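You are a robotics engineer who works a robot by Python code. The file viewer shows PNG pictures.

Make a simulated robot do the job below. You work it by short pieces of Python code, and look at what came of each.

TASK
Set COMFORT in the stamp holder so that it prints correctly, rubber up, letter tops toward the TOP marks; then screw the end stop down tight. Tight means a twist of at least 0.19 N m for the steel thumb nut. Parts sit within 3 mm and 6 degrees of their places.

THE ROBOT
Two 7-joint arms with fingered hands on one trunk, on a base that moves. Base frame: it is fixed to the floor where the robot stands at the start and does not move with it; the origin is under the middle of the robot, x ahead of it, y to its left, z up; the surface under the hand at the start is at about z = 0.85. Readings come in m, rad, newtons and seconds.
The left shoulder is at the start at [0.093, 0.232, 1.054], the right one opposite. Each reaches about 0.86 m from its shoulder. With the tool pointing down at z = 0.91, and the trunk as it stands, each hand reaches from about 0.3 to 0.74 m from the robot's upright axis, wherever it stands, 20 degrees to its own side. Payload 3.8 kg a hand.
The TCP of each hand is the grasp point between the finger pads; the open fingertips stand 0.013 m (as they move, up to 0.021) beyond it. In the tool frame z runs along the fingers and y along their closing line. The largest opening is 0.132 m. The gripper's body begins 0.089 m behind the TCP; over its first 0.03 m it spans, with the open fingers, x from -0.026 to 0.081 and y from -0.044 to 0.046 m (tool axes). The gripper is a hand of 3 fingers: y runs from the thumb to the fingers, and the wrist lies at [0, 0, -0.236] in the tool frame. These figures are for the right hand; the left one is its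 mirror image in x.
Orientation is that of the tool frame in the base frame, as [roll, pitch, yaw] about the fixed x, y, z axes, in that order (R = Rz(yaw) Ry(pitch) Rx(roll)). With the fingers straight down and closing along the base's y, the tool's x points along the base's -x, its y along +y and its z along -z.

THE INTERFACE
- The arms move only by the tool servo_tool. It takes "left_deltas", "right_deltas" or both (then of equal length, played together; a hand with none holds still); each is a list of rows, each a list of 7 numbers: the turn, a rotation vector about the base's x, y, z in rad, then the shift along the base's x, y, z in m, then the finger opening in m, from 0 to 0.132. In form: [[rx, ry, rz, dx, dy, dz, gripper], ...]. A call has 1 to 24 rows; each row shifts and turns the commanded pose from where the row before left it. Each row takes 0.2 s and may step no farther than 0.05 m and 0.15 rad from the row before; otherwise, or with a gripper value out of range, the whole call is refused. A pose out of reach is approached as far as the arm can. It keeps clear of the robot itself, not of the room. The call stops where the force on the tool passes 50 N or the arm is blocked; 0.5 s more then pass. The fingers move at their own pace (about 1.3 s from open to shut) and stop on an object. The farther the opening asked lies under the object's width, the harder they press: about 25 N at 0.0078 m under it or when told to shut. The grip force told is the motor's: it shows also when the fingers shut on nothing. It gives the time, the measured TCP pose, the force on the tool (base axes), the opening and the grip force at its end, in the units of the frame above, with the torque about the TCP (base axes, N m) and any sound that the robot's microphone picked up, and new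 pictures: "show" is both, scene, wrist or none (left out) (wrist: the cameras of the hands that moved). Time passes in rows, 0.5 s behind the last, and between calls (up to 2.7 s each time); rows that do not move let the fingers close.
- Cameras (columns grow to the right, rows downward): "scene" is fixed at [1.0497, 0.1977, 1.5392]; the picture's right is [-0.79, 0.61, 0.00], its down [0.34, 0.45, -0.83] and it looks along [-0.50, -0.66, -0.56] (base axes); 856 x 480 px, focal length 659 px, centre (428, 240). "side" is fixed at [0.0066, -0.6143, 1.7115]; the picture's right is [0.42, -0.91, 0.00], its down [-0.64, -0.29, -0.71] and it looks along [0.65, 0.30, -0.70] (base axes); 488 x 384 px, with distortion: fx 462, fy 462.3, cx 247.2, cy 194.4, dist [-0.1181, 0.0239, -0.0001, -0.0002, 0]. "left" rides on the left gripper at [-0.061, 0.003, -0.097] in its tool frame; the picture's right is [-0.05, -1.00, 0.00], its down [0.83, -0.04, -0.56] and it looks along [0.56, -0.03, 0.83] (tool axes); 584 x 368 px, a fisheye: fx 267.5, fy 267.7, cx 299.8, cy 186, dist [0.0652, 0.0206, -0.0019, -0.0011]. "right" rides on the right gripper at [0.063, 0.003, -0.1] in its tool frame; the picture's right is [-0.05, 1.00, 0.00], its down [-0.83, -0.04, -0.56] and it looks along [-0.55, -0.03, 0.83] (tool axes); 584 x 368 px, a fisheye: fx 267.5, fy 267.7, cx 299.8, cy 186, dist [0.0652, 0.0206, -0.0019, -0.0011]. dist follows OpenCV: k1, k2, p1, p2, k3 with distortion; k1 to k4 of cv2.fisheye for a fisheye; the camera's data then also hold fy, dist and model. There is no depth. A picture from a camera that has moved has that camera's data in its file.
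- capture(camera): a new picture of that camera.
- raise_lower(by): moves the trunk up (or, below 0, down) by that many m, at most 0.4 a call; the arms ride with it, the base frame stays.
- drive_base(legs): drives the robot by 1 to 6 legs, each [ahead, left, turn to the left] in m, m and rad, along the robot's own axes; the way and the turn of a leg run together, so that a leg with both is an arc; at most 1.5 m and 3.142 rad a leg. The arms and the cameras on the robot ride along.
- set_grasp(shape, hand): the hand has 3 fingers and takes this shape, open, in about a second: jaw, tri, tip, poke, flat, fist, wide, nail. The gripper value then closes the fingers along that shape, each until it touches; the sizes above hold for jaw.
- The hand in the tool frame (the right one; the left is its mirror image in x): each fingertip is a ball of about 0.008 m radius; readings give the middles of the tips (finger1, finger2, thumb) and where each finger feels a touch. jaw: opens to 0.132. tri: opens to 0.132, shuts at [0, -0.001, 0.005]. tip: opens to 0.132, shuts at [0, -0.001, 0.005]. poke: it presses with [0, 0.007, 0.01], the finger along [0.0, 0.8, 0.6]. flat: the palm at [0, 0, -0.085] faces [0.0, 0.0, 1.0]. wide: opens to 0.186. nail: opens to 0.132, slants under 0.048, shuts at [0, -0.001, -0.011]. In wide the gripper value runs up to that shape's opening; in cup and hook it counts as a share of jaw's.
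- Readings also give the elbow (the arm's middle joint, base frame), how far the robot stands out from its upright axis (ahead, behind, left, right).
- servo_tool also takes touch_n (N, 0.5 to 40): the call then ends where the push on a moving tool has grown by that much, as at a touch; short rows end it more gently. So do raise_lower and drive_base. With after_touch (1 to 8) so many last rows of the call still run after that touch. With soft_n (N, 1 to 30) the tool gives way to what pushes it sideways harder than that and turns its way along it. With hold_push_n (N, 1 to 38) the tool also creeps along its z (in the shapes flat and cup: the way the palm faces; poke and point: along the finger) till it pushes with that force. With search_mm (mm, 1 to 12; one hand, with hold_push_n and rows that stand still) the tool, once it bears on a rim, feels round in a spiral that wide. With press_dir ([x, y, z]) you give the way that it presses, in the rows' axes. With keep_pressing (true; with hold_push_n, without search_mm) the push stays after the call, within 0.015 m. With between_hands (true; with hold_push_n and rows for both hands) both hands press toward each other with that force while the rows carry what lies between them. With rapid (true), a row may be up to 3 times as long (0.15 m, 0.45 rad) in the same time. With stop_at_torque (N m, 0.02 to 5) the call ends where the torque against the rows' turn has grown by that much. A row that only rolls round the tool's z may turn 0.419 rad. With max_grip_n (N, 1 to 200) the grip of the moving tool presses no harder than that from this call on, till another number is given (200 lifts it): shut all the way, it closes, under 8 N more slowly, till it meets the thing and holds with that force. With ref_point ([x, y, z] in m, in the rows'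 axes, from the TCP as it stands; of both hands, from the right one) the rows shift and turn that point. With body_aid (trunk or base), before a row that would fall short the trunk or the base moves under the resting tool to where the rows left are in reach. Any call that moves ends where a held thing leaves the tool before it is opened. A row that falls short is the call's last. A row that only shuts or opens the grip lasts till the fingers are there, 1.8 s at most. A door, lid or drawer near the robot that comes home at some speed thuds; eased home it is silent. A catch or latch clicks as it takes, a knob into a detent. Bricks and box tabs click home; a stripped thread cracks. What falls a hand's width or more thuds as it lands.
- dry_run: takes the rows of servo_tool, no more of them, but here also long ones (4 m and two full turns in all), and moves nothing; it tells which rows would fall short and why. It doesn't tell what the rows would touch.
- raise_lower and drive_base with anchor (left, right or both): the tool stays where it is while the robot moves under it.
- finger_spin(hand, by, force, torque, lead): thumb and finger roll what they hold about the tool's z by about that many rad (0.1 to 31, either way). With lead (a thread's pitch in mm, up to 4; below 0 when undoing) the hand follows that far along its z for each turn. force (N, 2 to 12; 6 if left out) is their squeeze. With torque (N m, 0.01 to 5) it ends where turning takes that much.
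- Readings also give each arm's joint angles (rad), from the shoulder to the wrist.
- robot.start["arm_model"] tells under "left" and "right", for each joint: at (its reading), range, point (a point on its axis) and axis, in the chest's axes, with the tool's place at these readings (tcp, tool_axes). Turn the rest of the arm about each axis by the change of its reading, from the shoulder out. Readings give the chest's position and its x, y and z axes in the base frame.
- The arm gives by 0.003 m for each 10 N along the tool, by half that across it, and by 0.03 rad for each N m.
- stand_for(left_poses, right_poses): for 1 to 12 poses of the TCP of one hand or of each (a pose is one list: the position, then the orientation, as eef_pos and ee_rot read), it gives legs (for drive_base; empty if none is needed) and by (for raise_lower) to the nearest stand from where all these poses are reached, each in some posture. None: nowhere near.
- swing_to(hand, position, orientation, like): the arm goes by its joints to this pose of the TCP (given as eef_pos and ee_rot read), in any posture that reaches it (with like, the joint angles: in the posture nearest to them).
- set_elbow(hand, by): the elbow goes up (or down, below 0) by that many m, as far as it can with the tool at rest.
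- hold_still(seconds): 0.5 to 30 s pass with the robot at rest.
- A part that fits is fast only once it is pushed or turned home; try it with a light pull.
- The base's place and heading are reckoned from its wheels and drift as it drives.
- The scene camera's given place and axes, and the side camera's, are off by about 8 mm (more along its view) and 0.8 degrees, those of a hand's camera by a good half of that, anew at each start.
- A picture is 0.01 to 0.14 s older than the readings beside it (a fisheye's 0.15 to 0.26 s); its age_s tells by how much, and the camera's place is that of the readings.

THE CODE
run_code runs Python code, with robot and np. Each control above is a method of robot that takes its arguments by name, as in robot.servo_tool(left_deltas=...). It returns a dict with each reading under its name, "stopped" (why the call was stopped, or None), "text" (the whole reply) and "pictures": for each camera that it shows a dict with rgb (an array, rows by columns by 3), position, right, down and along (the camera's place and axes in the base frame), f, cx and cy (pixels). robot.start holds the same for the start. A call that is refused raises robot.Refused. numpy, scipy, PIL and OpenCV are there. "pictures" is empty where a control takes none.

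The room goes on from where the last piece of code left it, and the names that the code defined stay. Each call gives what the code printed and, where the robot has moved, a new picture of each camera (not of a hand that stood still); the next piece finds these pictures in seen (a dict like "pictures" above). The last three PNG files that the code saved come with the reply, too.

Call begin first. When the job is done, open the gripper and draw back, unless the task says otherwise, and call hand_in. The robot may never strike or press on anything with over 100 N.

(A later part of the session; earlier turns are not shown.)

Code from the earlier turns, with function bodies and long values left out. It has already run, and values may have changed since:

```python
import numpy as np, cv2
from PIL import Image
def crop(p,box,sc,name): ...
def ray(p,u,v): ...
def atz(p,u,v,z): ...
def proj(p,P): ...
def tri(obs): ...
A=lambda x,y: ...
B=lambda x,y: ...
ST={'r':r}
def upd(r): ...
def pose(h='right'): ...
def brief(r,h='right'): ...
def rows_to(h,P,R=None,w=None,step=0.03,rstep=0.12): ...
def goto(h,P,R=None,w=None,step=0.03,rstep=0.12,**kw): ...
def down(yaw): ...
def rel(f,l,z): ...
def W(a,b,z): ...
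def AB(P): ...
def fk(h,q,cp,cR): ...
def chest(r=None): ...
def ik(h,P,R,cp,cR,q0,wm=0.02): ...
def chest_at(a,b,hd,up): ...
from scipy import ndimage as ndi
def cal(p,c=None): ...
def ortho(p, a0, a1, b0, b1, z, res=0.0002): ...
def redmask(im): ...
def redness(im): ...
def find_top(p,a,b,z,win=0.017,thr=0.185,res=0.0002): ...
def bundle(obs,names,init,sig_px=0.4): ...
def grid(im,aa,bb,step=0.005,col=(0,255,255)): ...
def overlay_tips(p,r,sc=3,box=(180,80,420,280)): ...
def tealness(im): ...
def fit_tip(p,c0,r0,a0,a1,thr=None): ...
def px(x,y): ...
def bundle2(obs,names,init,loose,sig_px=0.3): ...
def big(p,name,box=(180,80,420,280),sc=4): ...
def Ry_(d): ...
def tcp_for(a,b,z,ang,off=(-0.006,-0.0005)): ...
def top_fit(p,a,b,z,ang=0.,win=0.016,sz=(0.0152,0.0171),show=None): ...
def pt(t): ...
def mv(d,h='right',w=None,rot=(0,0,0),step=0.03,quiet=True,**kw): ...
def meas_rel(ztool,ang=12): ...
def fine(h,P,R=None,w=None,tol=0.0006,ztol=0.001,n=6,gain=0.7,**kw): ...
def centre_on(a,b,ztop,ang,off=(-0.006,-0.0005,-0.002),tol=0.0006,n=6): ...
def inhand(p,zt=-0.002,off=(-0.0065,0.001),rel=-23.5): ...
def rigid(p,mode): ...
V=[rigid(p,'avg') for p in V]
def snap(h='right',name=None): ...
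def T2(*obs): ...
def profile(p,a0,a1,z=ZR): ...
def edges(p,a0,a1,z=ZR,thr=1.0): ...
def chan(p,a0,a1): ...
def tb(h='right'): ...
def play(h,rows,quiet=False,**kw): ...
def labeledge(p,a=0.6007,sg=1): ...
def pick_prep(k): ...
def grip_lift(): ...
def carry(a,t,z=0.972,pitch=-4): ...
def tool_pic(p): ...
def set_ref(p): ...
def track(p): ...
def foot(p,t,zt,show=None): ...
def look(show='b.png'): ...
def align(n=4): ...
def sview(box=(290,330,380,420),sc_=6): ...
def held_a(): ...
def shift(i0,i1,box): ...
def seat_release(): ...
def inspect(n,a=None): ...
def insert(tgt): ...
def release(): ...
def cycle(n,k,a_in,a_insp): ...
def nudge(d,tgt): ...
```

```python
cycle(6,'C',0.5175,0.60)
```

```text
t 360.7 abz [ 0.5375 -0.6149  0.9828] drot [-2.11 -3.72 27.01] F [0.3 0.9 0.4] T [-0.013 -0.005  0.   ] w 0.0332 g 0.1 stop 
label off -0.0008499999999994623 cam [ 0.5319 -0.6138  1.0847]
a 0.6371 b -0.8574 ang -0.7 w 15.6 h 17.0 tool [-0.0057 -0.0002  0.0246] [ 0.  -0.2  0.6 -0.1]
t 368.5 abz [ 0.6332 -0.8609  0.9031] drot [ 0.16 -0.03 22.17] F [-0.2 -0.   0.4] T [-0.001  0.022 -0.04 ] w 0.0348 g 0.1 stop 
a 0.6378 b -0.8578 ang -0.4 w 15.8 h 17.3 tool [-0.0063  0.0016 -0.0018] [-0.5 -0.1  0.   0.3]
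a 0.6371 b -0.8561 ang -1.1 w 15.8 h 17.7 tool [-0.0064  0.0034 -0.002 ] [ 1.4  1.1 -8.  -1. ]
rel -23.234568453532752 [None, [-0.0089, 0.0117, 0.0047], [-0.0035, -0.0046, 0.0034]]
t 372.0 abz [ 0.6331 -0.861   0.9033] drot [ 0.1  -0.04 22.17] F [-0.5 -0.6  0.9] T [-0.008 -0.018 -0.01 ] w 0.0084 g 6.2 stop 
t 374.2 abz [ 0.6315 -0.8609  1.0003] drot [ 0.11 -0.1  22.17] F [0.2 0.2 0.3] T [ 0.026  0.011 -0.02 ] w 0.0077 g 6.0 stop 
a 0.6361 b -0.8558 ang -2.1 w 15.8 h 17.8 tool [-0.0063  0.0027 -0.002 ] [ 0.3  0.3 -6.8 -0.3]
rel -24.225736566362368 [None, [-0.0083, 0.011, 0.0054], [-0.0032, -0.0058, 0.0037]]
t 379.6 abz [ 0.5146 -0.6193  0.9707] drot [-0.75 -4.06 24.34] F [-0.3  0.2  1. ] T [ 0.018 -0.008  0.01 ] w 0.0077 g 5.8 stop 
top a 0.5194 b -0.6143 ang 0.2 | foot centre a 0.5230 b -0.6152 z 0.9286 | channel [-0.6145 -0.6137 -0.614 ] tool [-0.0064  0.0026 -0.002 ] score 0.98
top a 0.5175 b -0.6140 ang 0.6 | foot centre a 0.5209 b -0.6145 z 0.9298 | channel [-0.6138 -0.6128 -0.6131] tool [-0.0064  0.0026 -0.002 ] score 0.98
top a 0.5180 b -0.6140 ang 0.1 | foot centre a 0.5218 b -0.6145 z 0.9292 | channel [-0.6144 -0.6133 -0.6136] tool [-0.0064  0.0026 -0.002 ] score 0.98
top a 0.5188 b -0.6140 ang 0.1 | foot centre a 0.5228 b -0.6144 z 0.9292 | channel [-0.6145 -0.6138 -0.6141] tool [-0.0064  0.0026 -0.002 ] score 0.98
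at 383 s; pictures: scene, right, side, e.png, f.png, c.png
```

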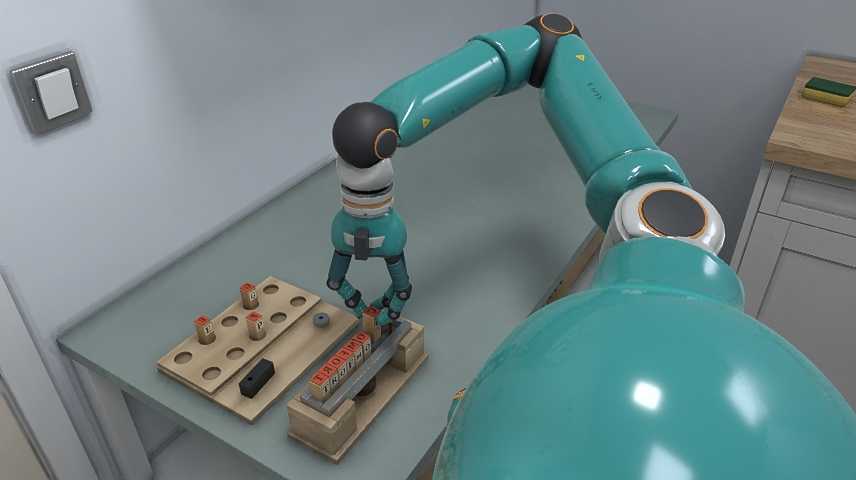

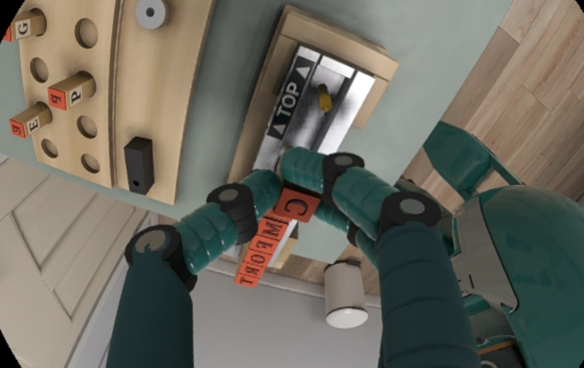

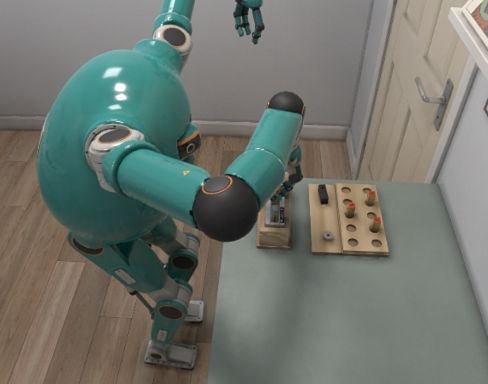

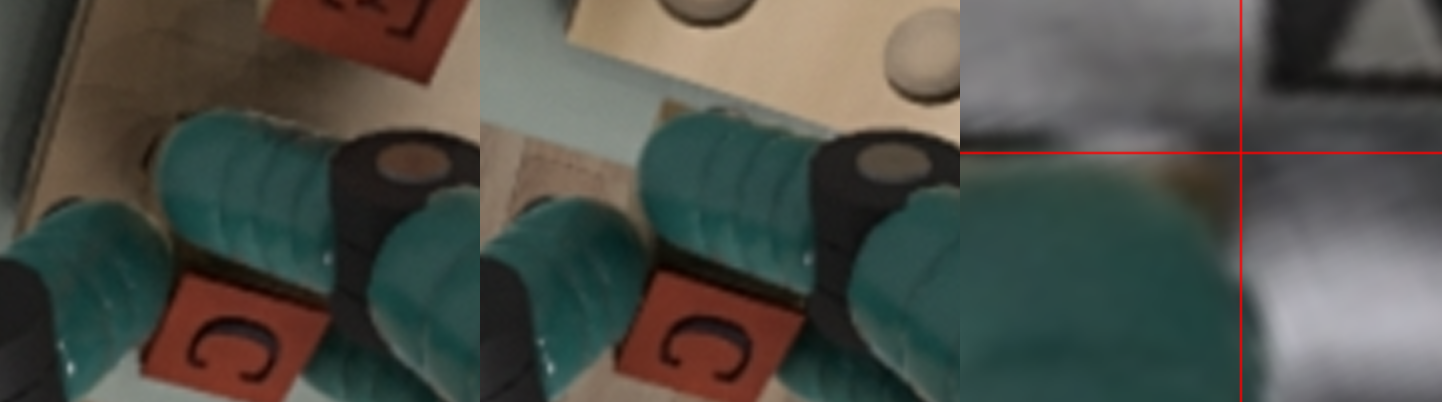

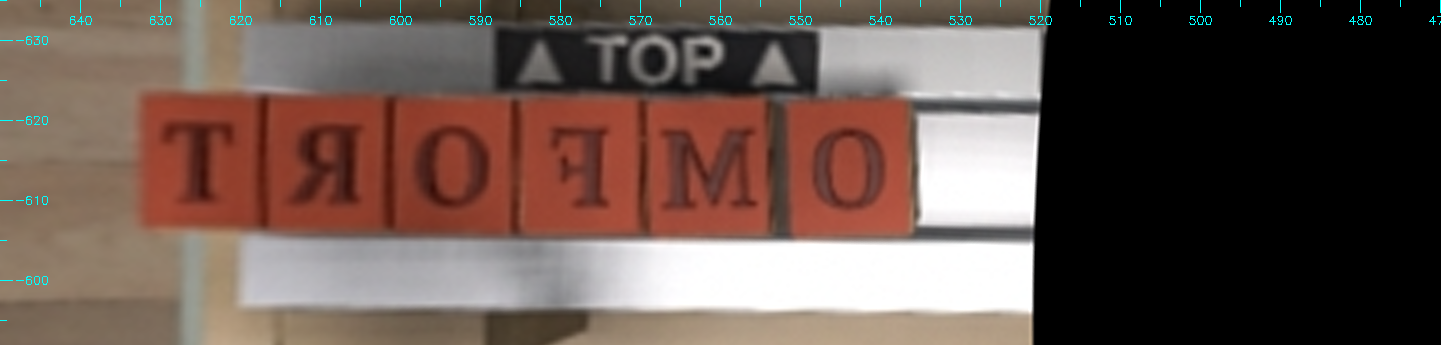

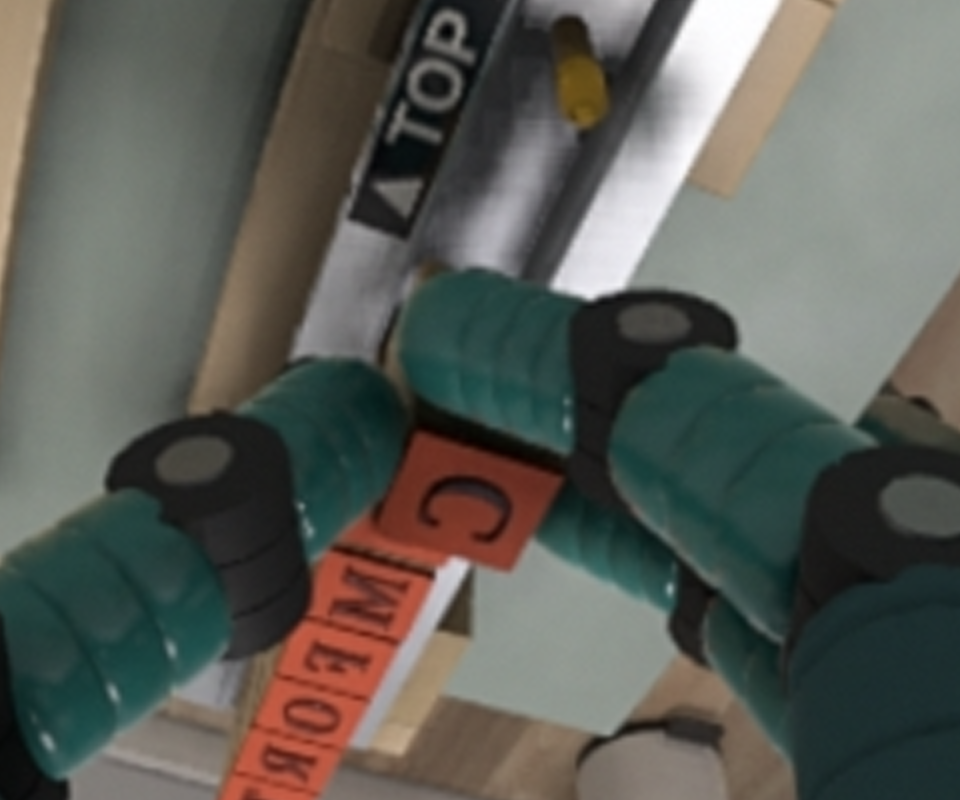

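```python
insert(0.5302);
```

```text
t 385.3 abz [ 0.5136 -0.6175  0.9565] drot [-0.24 -3.95 24.36] F [ 0.2  0.1 -0.3] T [0.01 0.05 0.03] w 0.0077 g 6.2 stop 
t 387.8 abz [ 0.5153 -0.6169  0.9485] drot [-0.22 -4.06 24.36] F [0.3 0.2 1.2] T [-0.045 -0.003  0.04 ] w 0.0078 g 6.2 stop stopped in row 10 (right hand): the force on the tool changed by as much as
held top a 0.5202 (raw 0.5194, label 0.4682 off -0.0008) b -0.6121 z 0.9538 ang 2.1 [-0.0066  0.0024 -0.002 ] 0.98
held top a 0.5250 (raw 0.5249, label 0.5172 off -0.0000) b -0.6128 z 0.9541 ang 0.6 [-0.0066  0.0024 -0.002 ] 0.98
held top a 0.5289 (raw 0.5287, label 0.5172 off -0.0001) b -0.6127 z 0.9541 ang 0.6 [-0.0067  0.0023 -0.002 ] 0.98
t 393.9 abz [ 0.5248 -0.6182  0.948 ] drot [-0.22 -4.06 24.36] F [ 0.2 -0.5  0.7] T [ 0.021  0.024 -0.02 ] w 0.0078 g 6.4 stop stopped in row 6 (right hand): the force on the tool changed by as much as 
held top a 0.5293 (raw 0.5297, label 0.5172 off 0.0004) b -0.6133 z 0.9503 ang -0.4 [-0.0069  0.0022 -0.002 ] 0.98
at 394 s; pictures: scene, right, side, a.png, b.png
```

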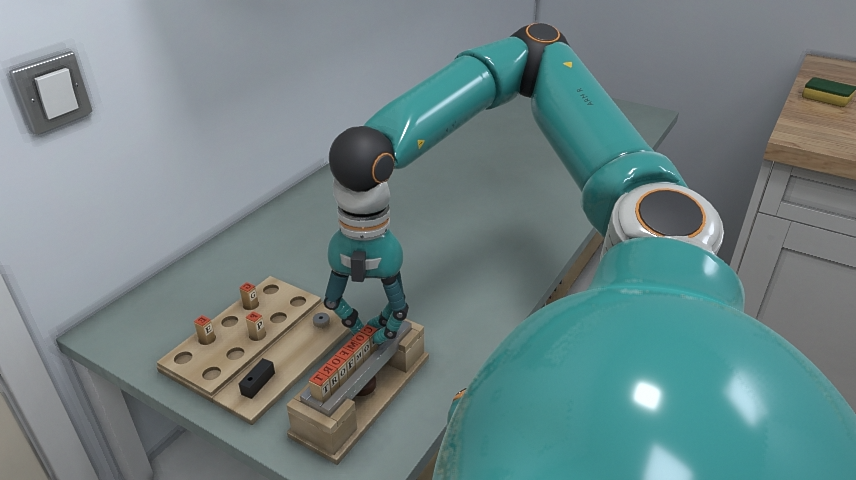

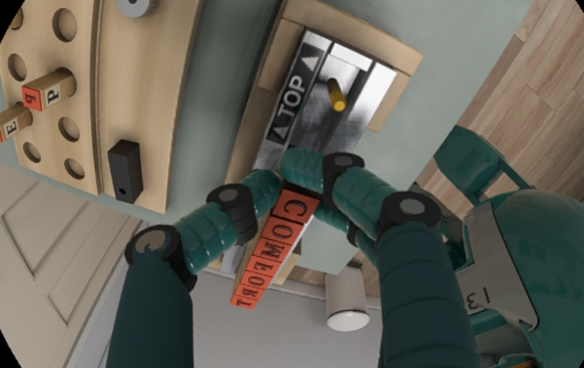

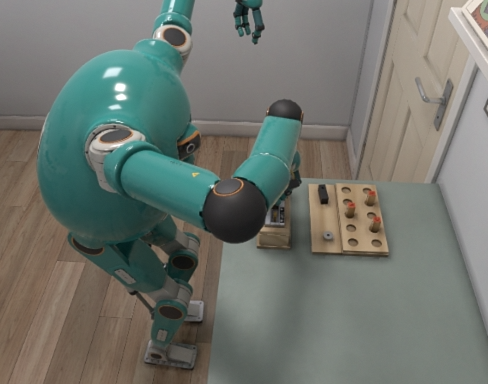

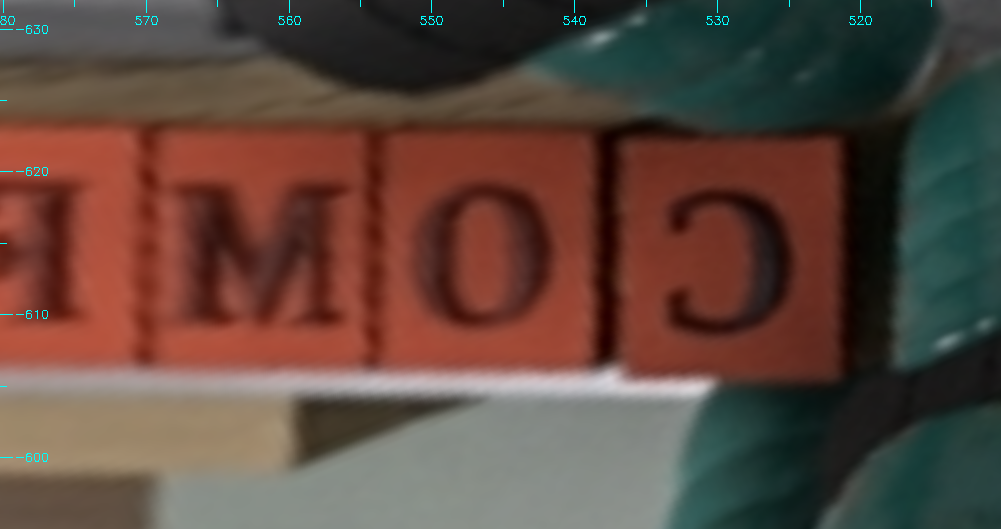

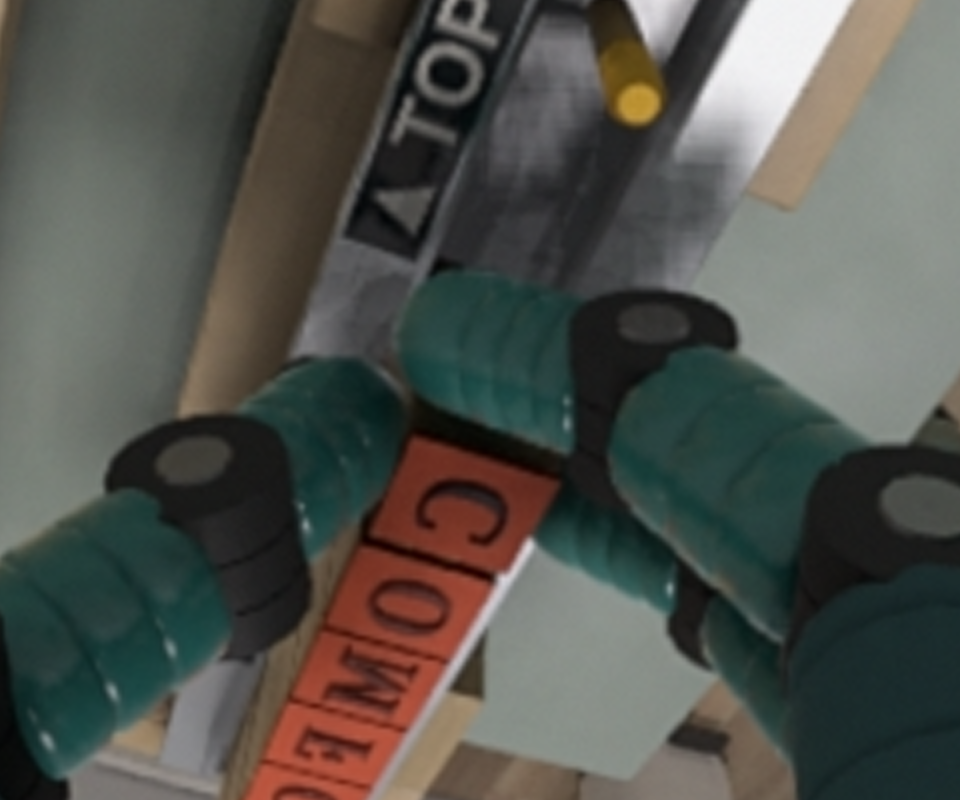

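```python
release()
p,im=inspect(7,0.575); i1=len(V)-1
p2,im2=inspect(7,0.535); i2=len(V)-1
Image.fromarray(np.vstack([im,im2])).save('a.png')
Image.fromarray(np.vstack([grid(*ortho(cal(p2),0.455,0.545,-0.632,-0.595,z,0.000075)) for z in (0.9404,0.9065)])).save('b.png')
```

```text
t 397.4 abz [ 0.5247 -0.617   0.9825] drot [-0.24 -3.95 24.36] F [ 1.   0.6 -0.4] T [0. 0. 0.] w 0.0333 g 0.1 stop 
label off -0.0002749999999995256 cam [ 0.507  -0.6149  1.0868]
label off 7.500000000043583e-05 cam [ 0.4681 -0.6113  1.0868]
at 401 s; pictures: scene, right, side, a.png, b.png
```

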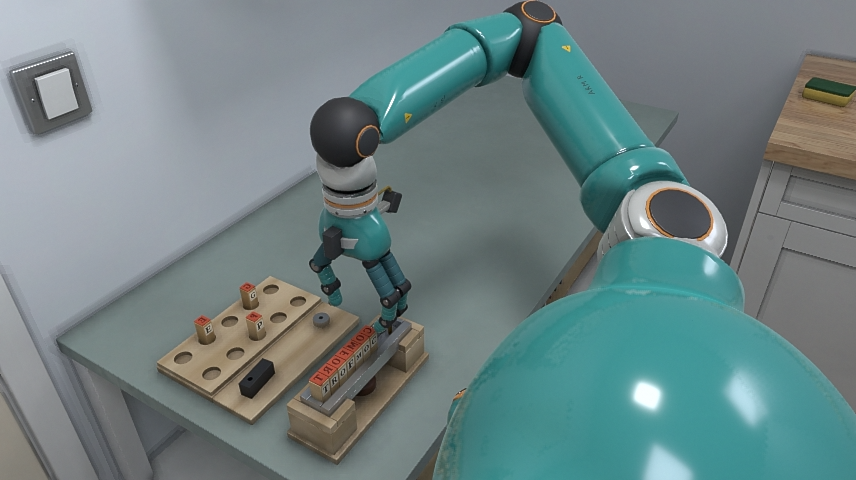

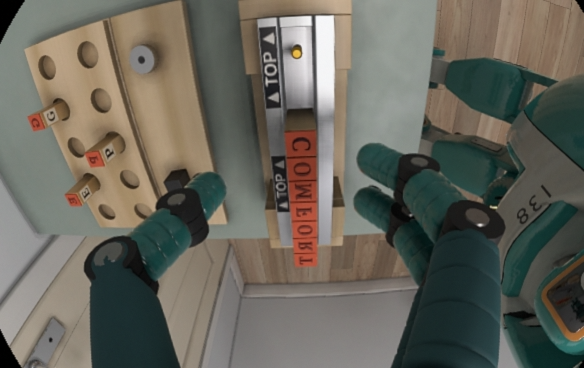

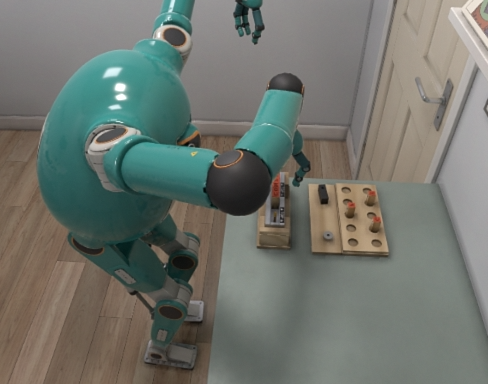

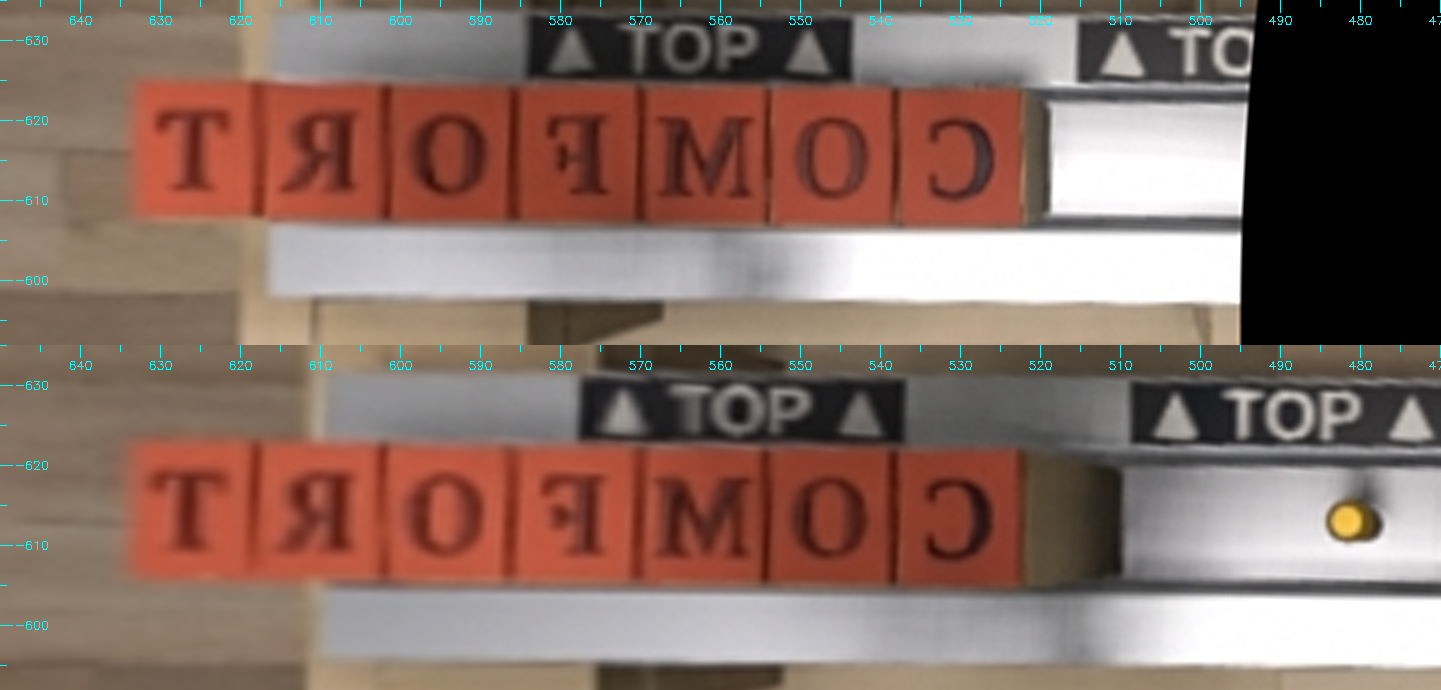

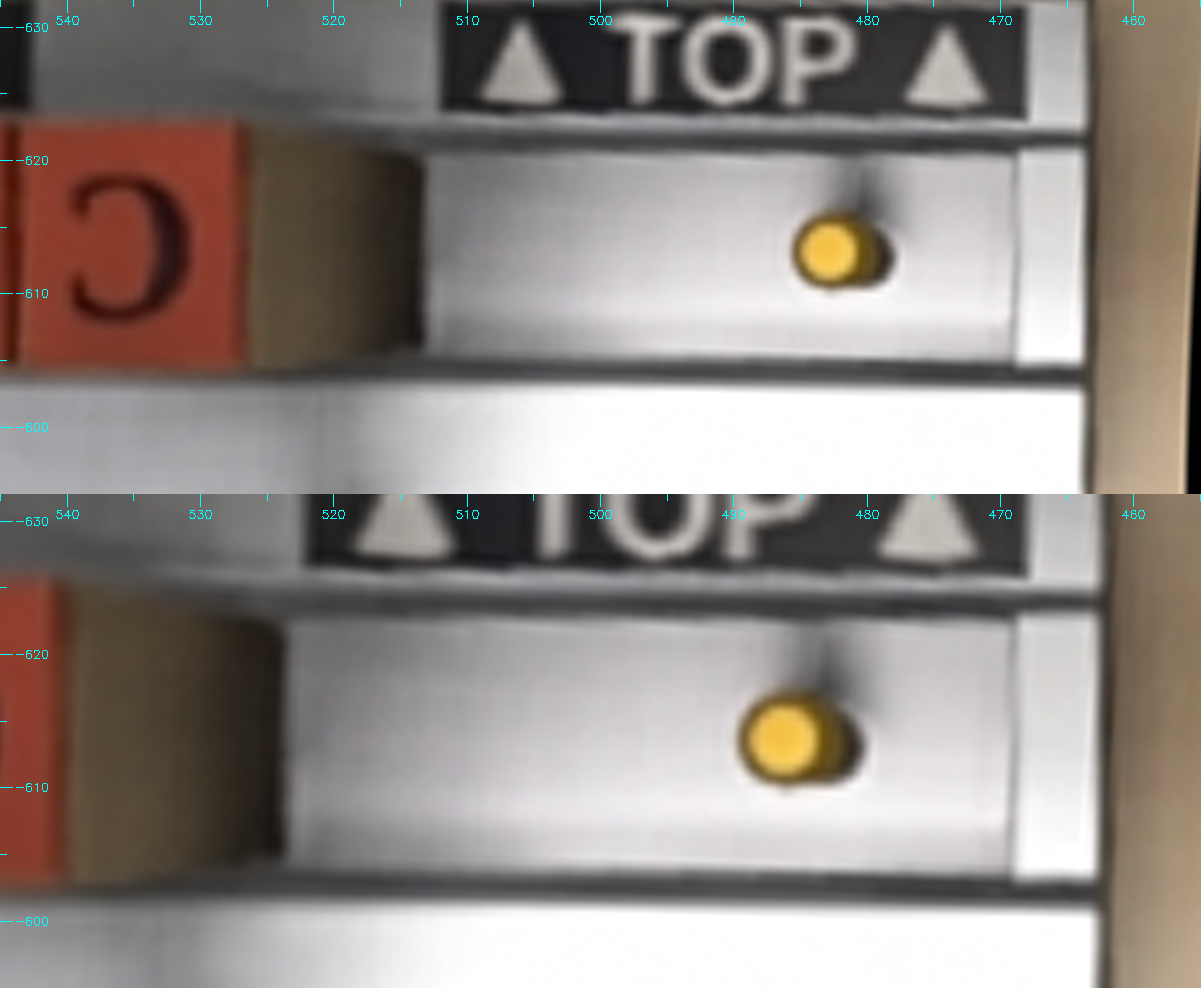

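```python
goto('right',W(0.57,-0.72,1.01),Ry_(0),0.036,quiet=True)
goto('right',W(0.60,-0.735,1.01),Ry_(90),0.036,quiet=True)
goto('right',W(0.6137,-0.7384,1.0),Ry_(186),0.036,quiet=True); tb()
fine('right',W(0.6137,-0.7384,0.912),Ry_(186),0.036,step=0.02,n=1); tb(); print(ST['r']['right_joint angles'])
p=snap(); big(p,'a.png')
Image.fromarray(grid(*ortho(cal(p),0.58,0.65,-0.76,-0.715,0.885,0.00007))).save('b.png')
```

```text
t 408.4 abz [ 0.6127 -0.7369  0.9969] drot [   0.08    0.06 -174.14] F [-0.2  0.4 -0.5] T [-0.009  0.004  0.   ] w 0.0372 g 0.1 stop 
t 410.4 abz [ 0.6118 -0.7367  0.9127] drot [   0.17    0.06 -174.19] F [0.1 0.8 0.7] T [ 0.009 -0.004 -0.02 ] w 0.0372 g 0.1 stop 
[1.876, 0.74, -1.279, 1.623, -1.522, 1.573, -1.981]
at 411 s; pictures: scene, right, side, a.png, b.png
```

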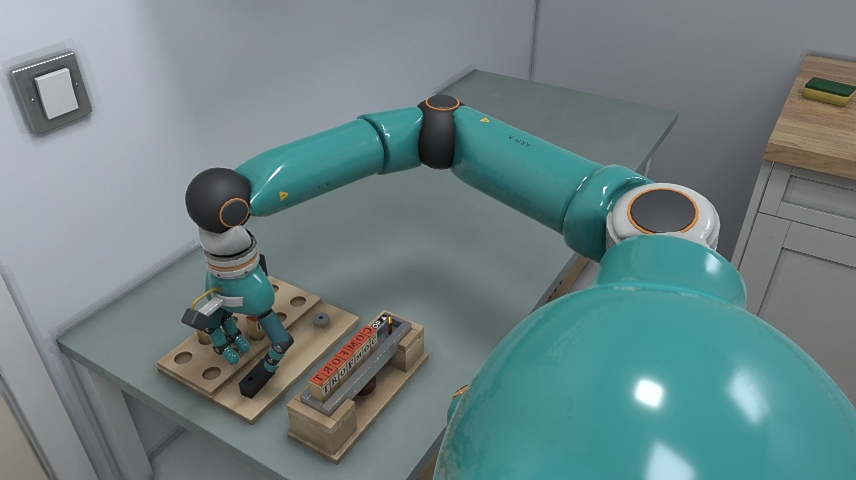

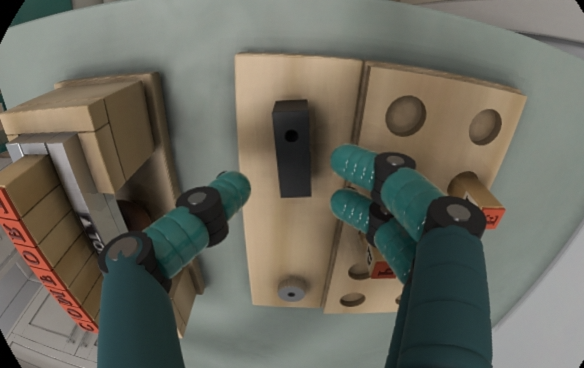

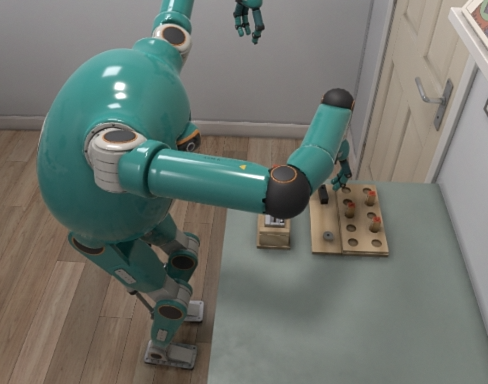

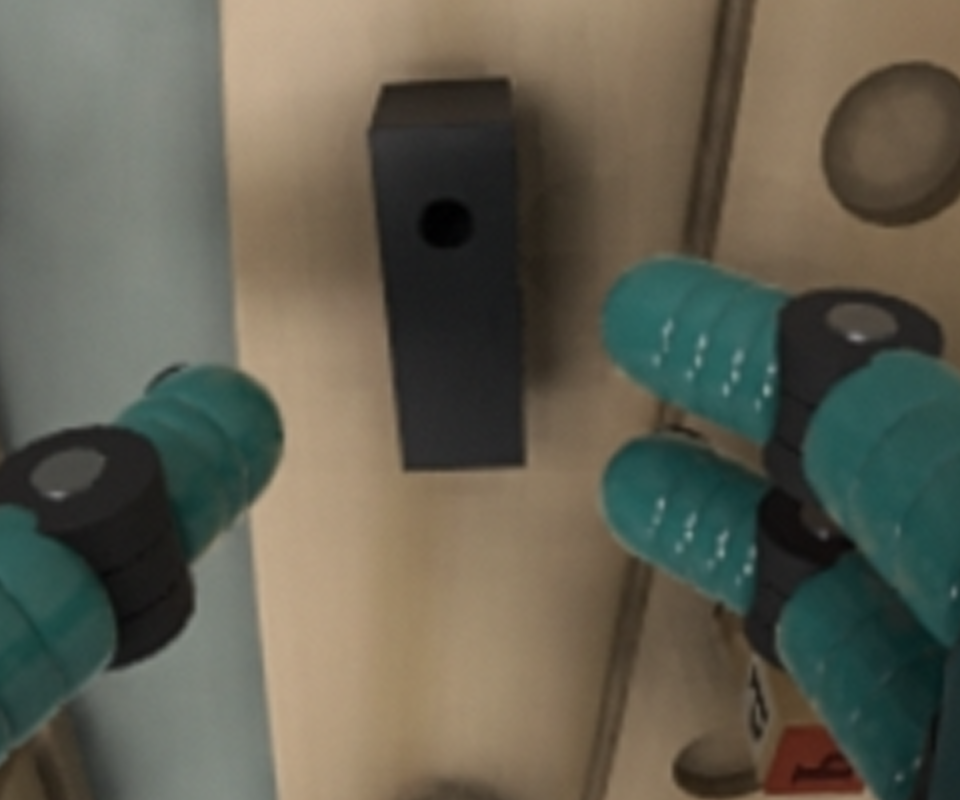

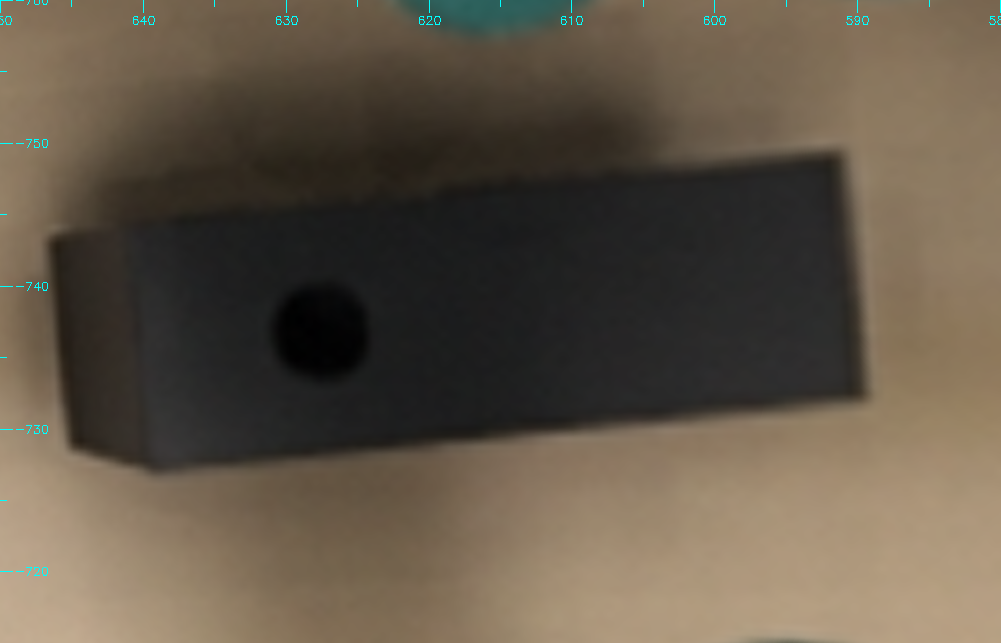

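```python
q=cal(p); cam=AB(q['position']); print(cam)
top=AB(atz(q,*px(443,127),0.885)); 
for zz in (0.860,0.862,0.864): print(zz,AB(atz(q,*px(446,81),zz)),top)
def hole_fit(p,a,b,z,r=0.0035,win=0.007):
    im,aa,bb=ortho(cal(p),a-win,a+win,b-win,b+win,z,0.0001)
    g=ndi.gaussian_filter(im.astype(np.float32).mean(-1),2)
    n=int(r/1e-4)+9; yy,xx=np.mgrid[-n:n+1,-n:n+1]; rr=np.hypot(xx,yy)*1e-4
    tpl=(rr>r).astype(np.float32); msk=(rr<r+0.0009).astype(np.float32)
    tpl=(tpl-(tpl*msk).sum()/msk.sum())*msk
    m=cv2.matchTemplate(g,tpl.astype(np.float32),cv2.TM_CCORR); _,v,_,l=cv2.minMaxLoc(m)
    return np.array([aa[0]-(l[0]+n)*1e-4,bb[0]+(l[1]+n)*1e-4,z])
def totool(p,abz): return p['R'].inv().apply(W(*abz)-p['tcp'])
h=hole_fit(p,0.6275,-0.7368,0.885); print(h,totool(p,h))
goal=np.array([0.0125,0.0,-0.0005])
e=totool(p,h)-goal
r=goto('right',pose()[0]+p['R'].apply(e),None,step=0.005,touch_n=4,quiet=True); tb()
for i in range(4):
    p=snap(); h=hole_fit(p,0.6275,-0.7368,0.885); e=totool(p,h)-goal; print(h,e)
    if abs(e[0])<0.0015 and abs(e[1])<0.0007 and abs(e[2])<0.001: break
    if i<3: goto('right',pose()[0]+0.75*p['R'].apply(e),None,quiet=True)
big(p,'a.png');
```

```text
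[ 0.6796 -0.7381  1.0091]
0.86 [ 0.639  -0.7357  0.86  ] [ 0.6401 -0.736   0.885 ]
0.862 [ 0.6396 -0.7358  0.862 ] [ 0.6401 -0.736   0.885 ]
0.864 [ 0.6401 -0.7358  0.864 ] [ 0.6401 -0.736   0.885 ]
[ 0.6276 -0.7367  0.885 ] [0.0149 0.0006 0.0274]
t 412.5 abz [ 0.6159 -0.7382  0.8834] drot [  -0.      0.05 -174.19] F [ 0.4  0.3 -0.1] T [ 0.013  0.005 -0.02 ] w 0.0372 g 0.0 stop 
[ 0.6283 -0.7364  0.885 ] [ 0.0003  0.0003 -0.0016]
[ 0.6282 -0.7369  0.885 ] [0.0002 0.0003 0.0011]
[ 0.6286 -0.7357  0.885 ] [ 0.0002  0.0002 -0.    ]
at 415 s; pictures: scene, right, side, a.png
```

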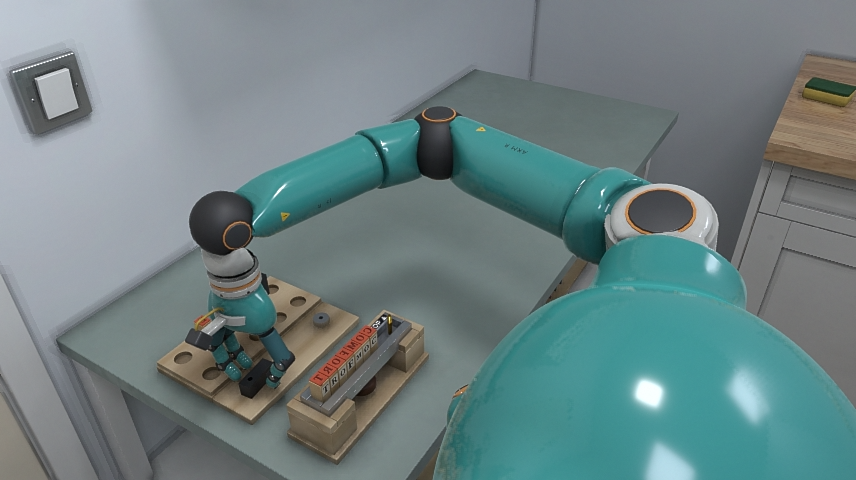

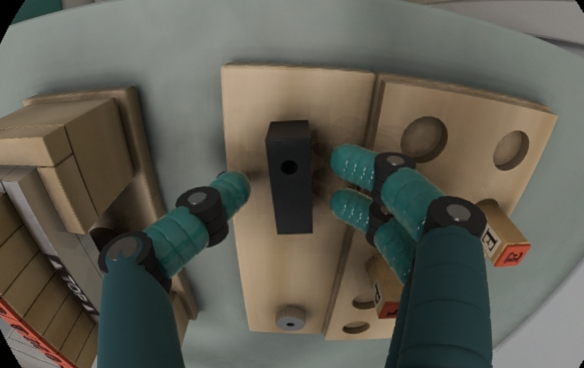

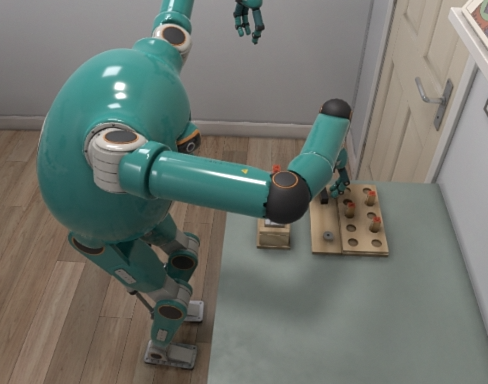

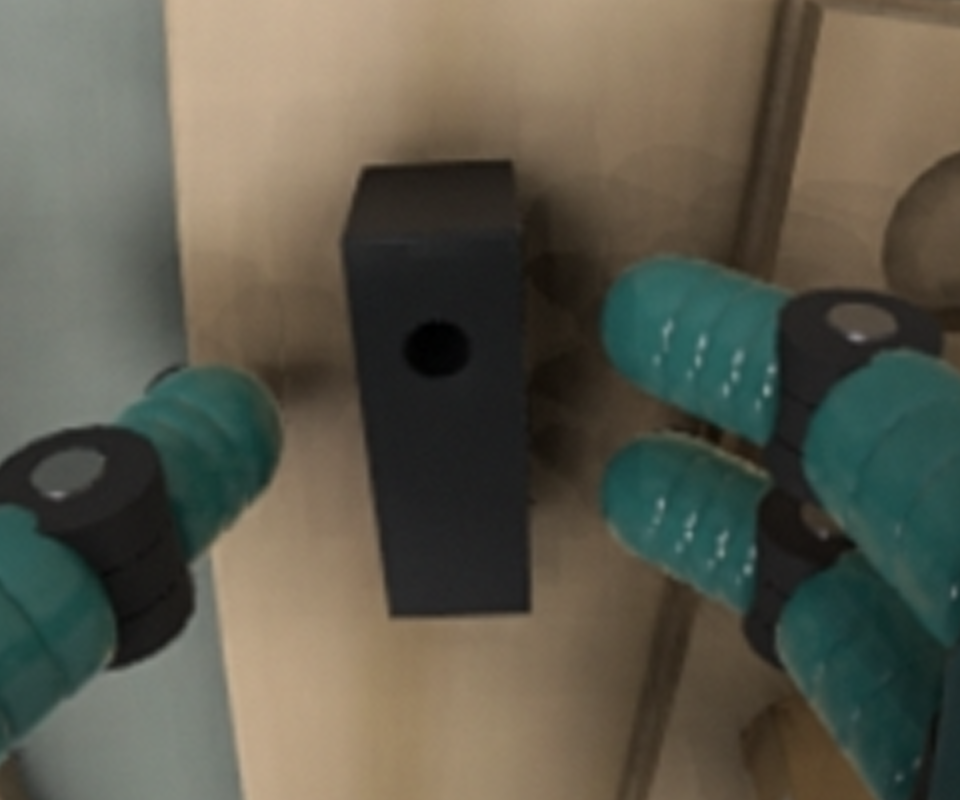

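```python
pA=V[-4]; print(AB(pA['tcp']))
cA=[(370,128),(515,125),(525,465),(404,470)]; cB=[(343,239),(522,232),(530,610),(389,617)]
for zz in (0.880,0.883,0.885,0.887):
    o=[]
    for pp,cs in((pA,cA),(p,cB)):
        X=np.array([atz(cal(pp),*px(*c),zz) for c in cs]); o+= [np.linalg.norm(X[0]+X[1]-X[2]-X[3])/2*1e3,(np.linalg.norm(X[0]-X[1])+np.linalg.norm(X[2]-X[3]))/2*1e3]
    print(zz,np.round(o,2))
r=play('right',[[0,0,0,0,0,0,0.0]],max_grip_n=10); upd(robot.hold_still(seconds=1)); tb(); print(ST['r']['right_touch'])
p=snap(); i1=big(p,None,(230,110,370,250),4)
mv((0,0,0.012),step=0.003); upd(robot.hold_still(seconds=1)); tb(); print(ST['r']['right_touch'],ST['r']['right_mean force'])
p=snap(); Image.fromarray(np.hstack([i1,big(p,None,(230,110,370,250),4)])).save('a.png')
```

```text
[ 0.6127 -0.7376  0.9124]
0.88 [52.09 18.03 52.49 18.35]
0.883 [50.88 17.61 50.94 17.8 ]
0.885 [50.07 17.34 49.9  17.44]
0.887 [49.26 17.06 48.86 17.08]
t 416.5 pos [ 0.8536 -0.4399  0.8854] rot [-180.    -0.1   28.7] F [-0.8, -0.3, -0.7] T [-0.02, 0.04, -0.04] w 0.0149 g 9.2 stop None
    left_mean force: [0.1, 0.33, -0.13] | right_mean force: [-0.04, 0.14, 0.23] | right_touch: [[0.0109, 0.0077, 0.0049], [-0.0121, 0.0084, 0.0052], [0.0003, -0.0098, 0.0039]] | right joints allow a turn about the tool's z of: [4.887, -0.873]
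t 417.5 abz [ 0.6151 -0.7374  0.8853] drot [   0.17    0.06 -174.19] F [-0.5  1.  -0.8] T [ 0.005 -0.013  0.05 ] w 0.0148 g 10.3 stop 
[[0.0111, 0.0082, 0.0047], [-0.0118, 0.007, 0.005], [0.0, -0.0096, 0.0041]]
t 420.3 abz [ 0.6155 -0.738   0.8966] drot [   0.17    0.06 -174.19] F [ 0.8  0.  -0.1] T [ 0.016 -0.039  0.01 ] w 0.0148 g 10.0 stop 
[[0.0112, 0.0079, 0.0051], [-0.0117, 0.0079, 0.0048], [-0.0006, -0.0101, 0.0038]] [-0.23, -0.03, -0.13]
at 421 s; pictures: scene, right, side, a.png
```

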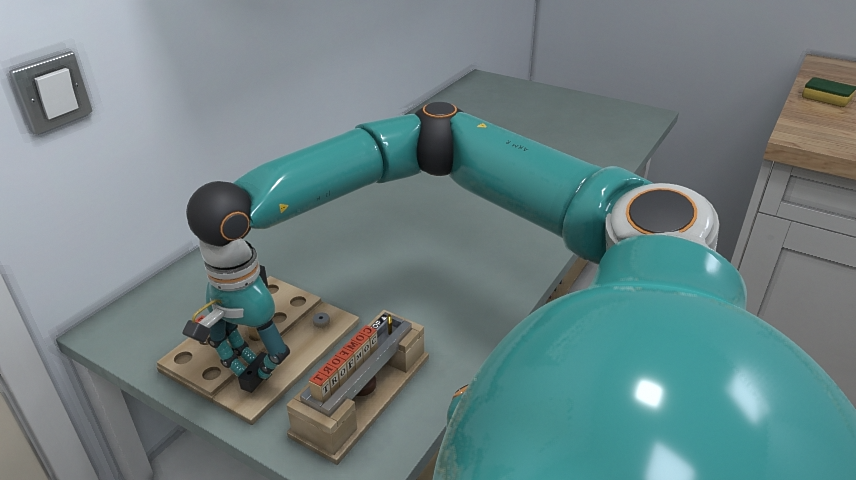

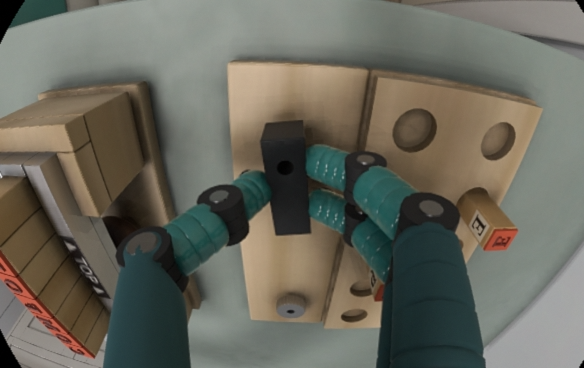

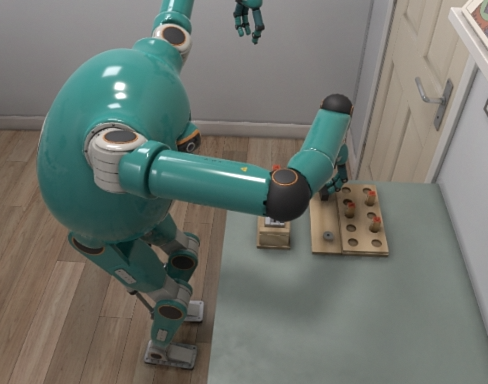

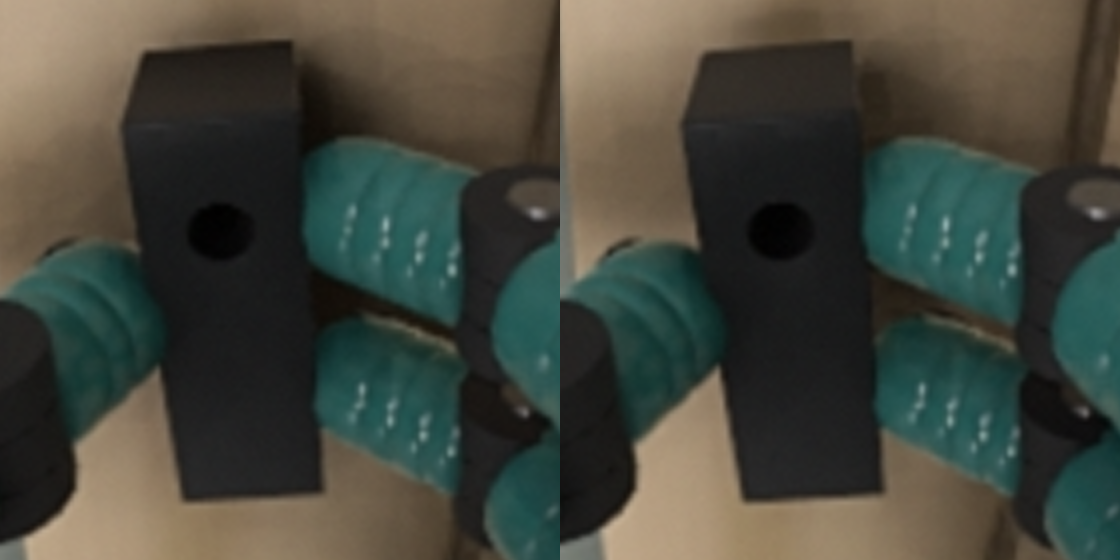

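```python
mv((0,0,0.10),step=0.025)
goto('right',W(0.56,-0.73,1.0),Ry_(95),quiet=True)
goto('right',W(0.50,-0.68,1.0),Ry_(0),quiet=True); tb()
goto('right',W(0.490,-0.6125,0.995),Ry_(0),quiet=True); tb()
fine('right',W(0.490,-0.6125,0.980),Ry_(0),step=0.006,n=2); tb()
p=snap(); big(p,'a.png',(220,40,380,250),5); print(ST['r']['right_touch'],ST['r']['right_joint angles'])
crop(robot.capture(camera='scene')['pictures']['scene'],(330,270,440,370),8,'c.png')
```

```text
t 428.5 abz [ 0.5004 -0.6803  1.0017] drot [-0.32  0.06 -0.06] F [-0.6 -0.8 -0.1] T [0.026 0.011 0.02 ] w 0.0149 g 9.3 stop 
t 429.6 abz [ 0.4907 -0.6109  0.9926] drot [ 0.26 -0.17  0.05] F [-0.1  1.1 -1.3] T [-0.03 -0.02 -0.01] w 0.0149 g 10.2 stop 
t 431.7 abz [ 0.4897 -0.6122  0.9796] drot [-0.32 -0.    0.17] F [-0.7 -0.6 -0.4] T [-0.022 -0.001  0.01 ] w 0.0149 g 10.0 stop 
[[0.0112, 0.0078, 0.0053], [-0.0118, 0.0076, 0.0052], [0.0, -0.0099, 0.0038]] [2.128, 1.311, -1.424, 2.255, -1.244, 1.468, 1.36]
at 432 s; pictures: scene, right, side, a.png, c.png
```

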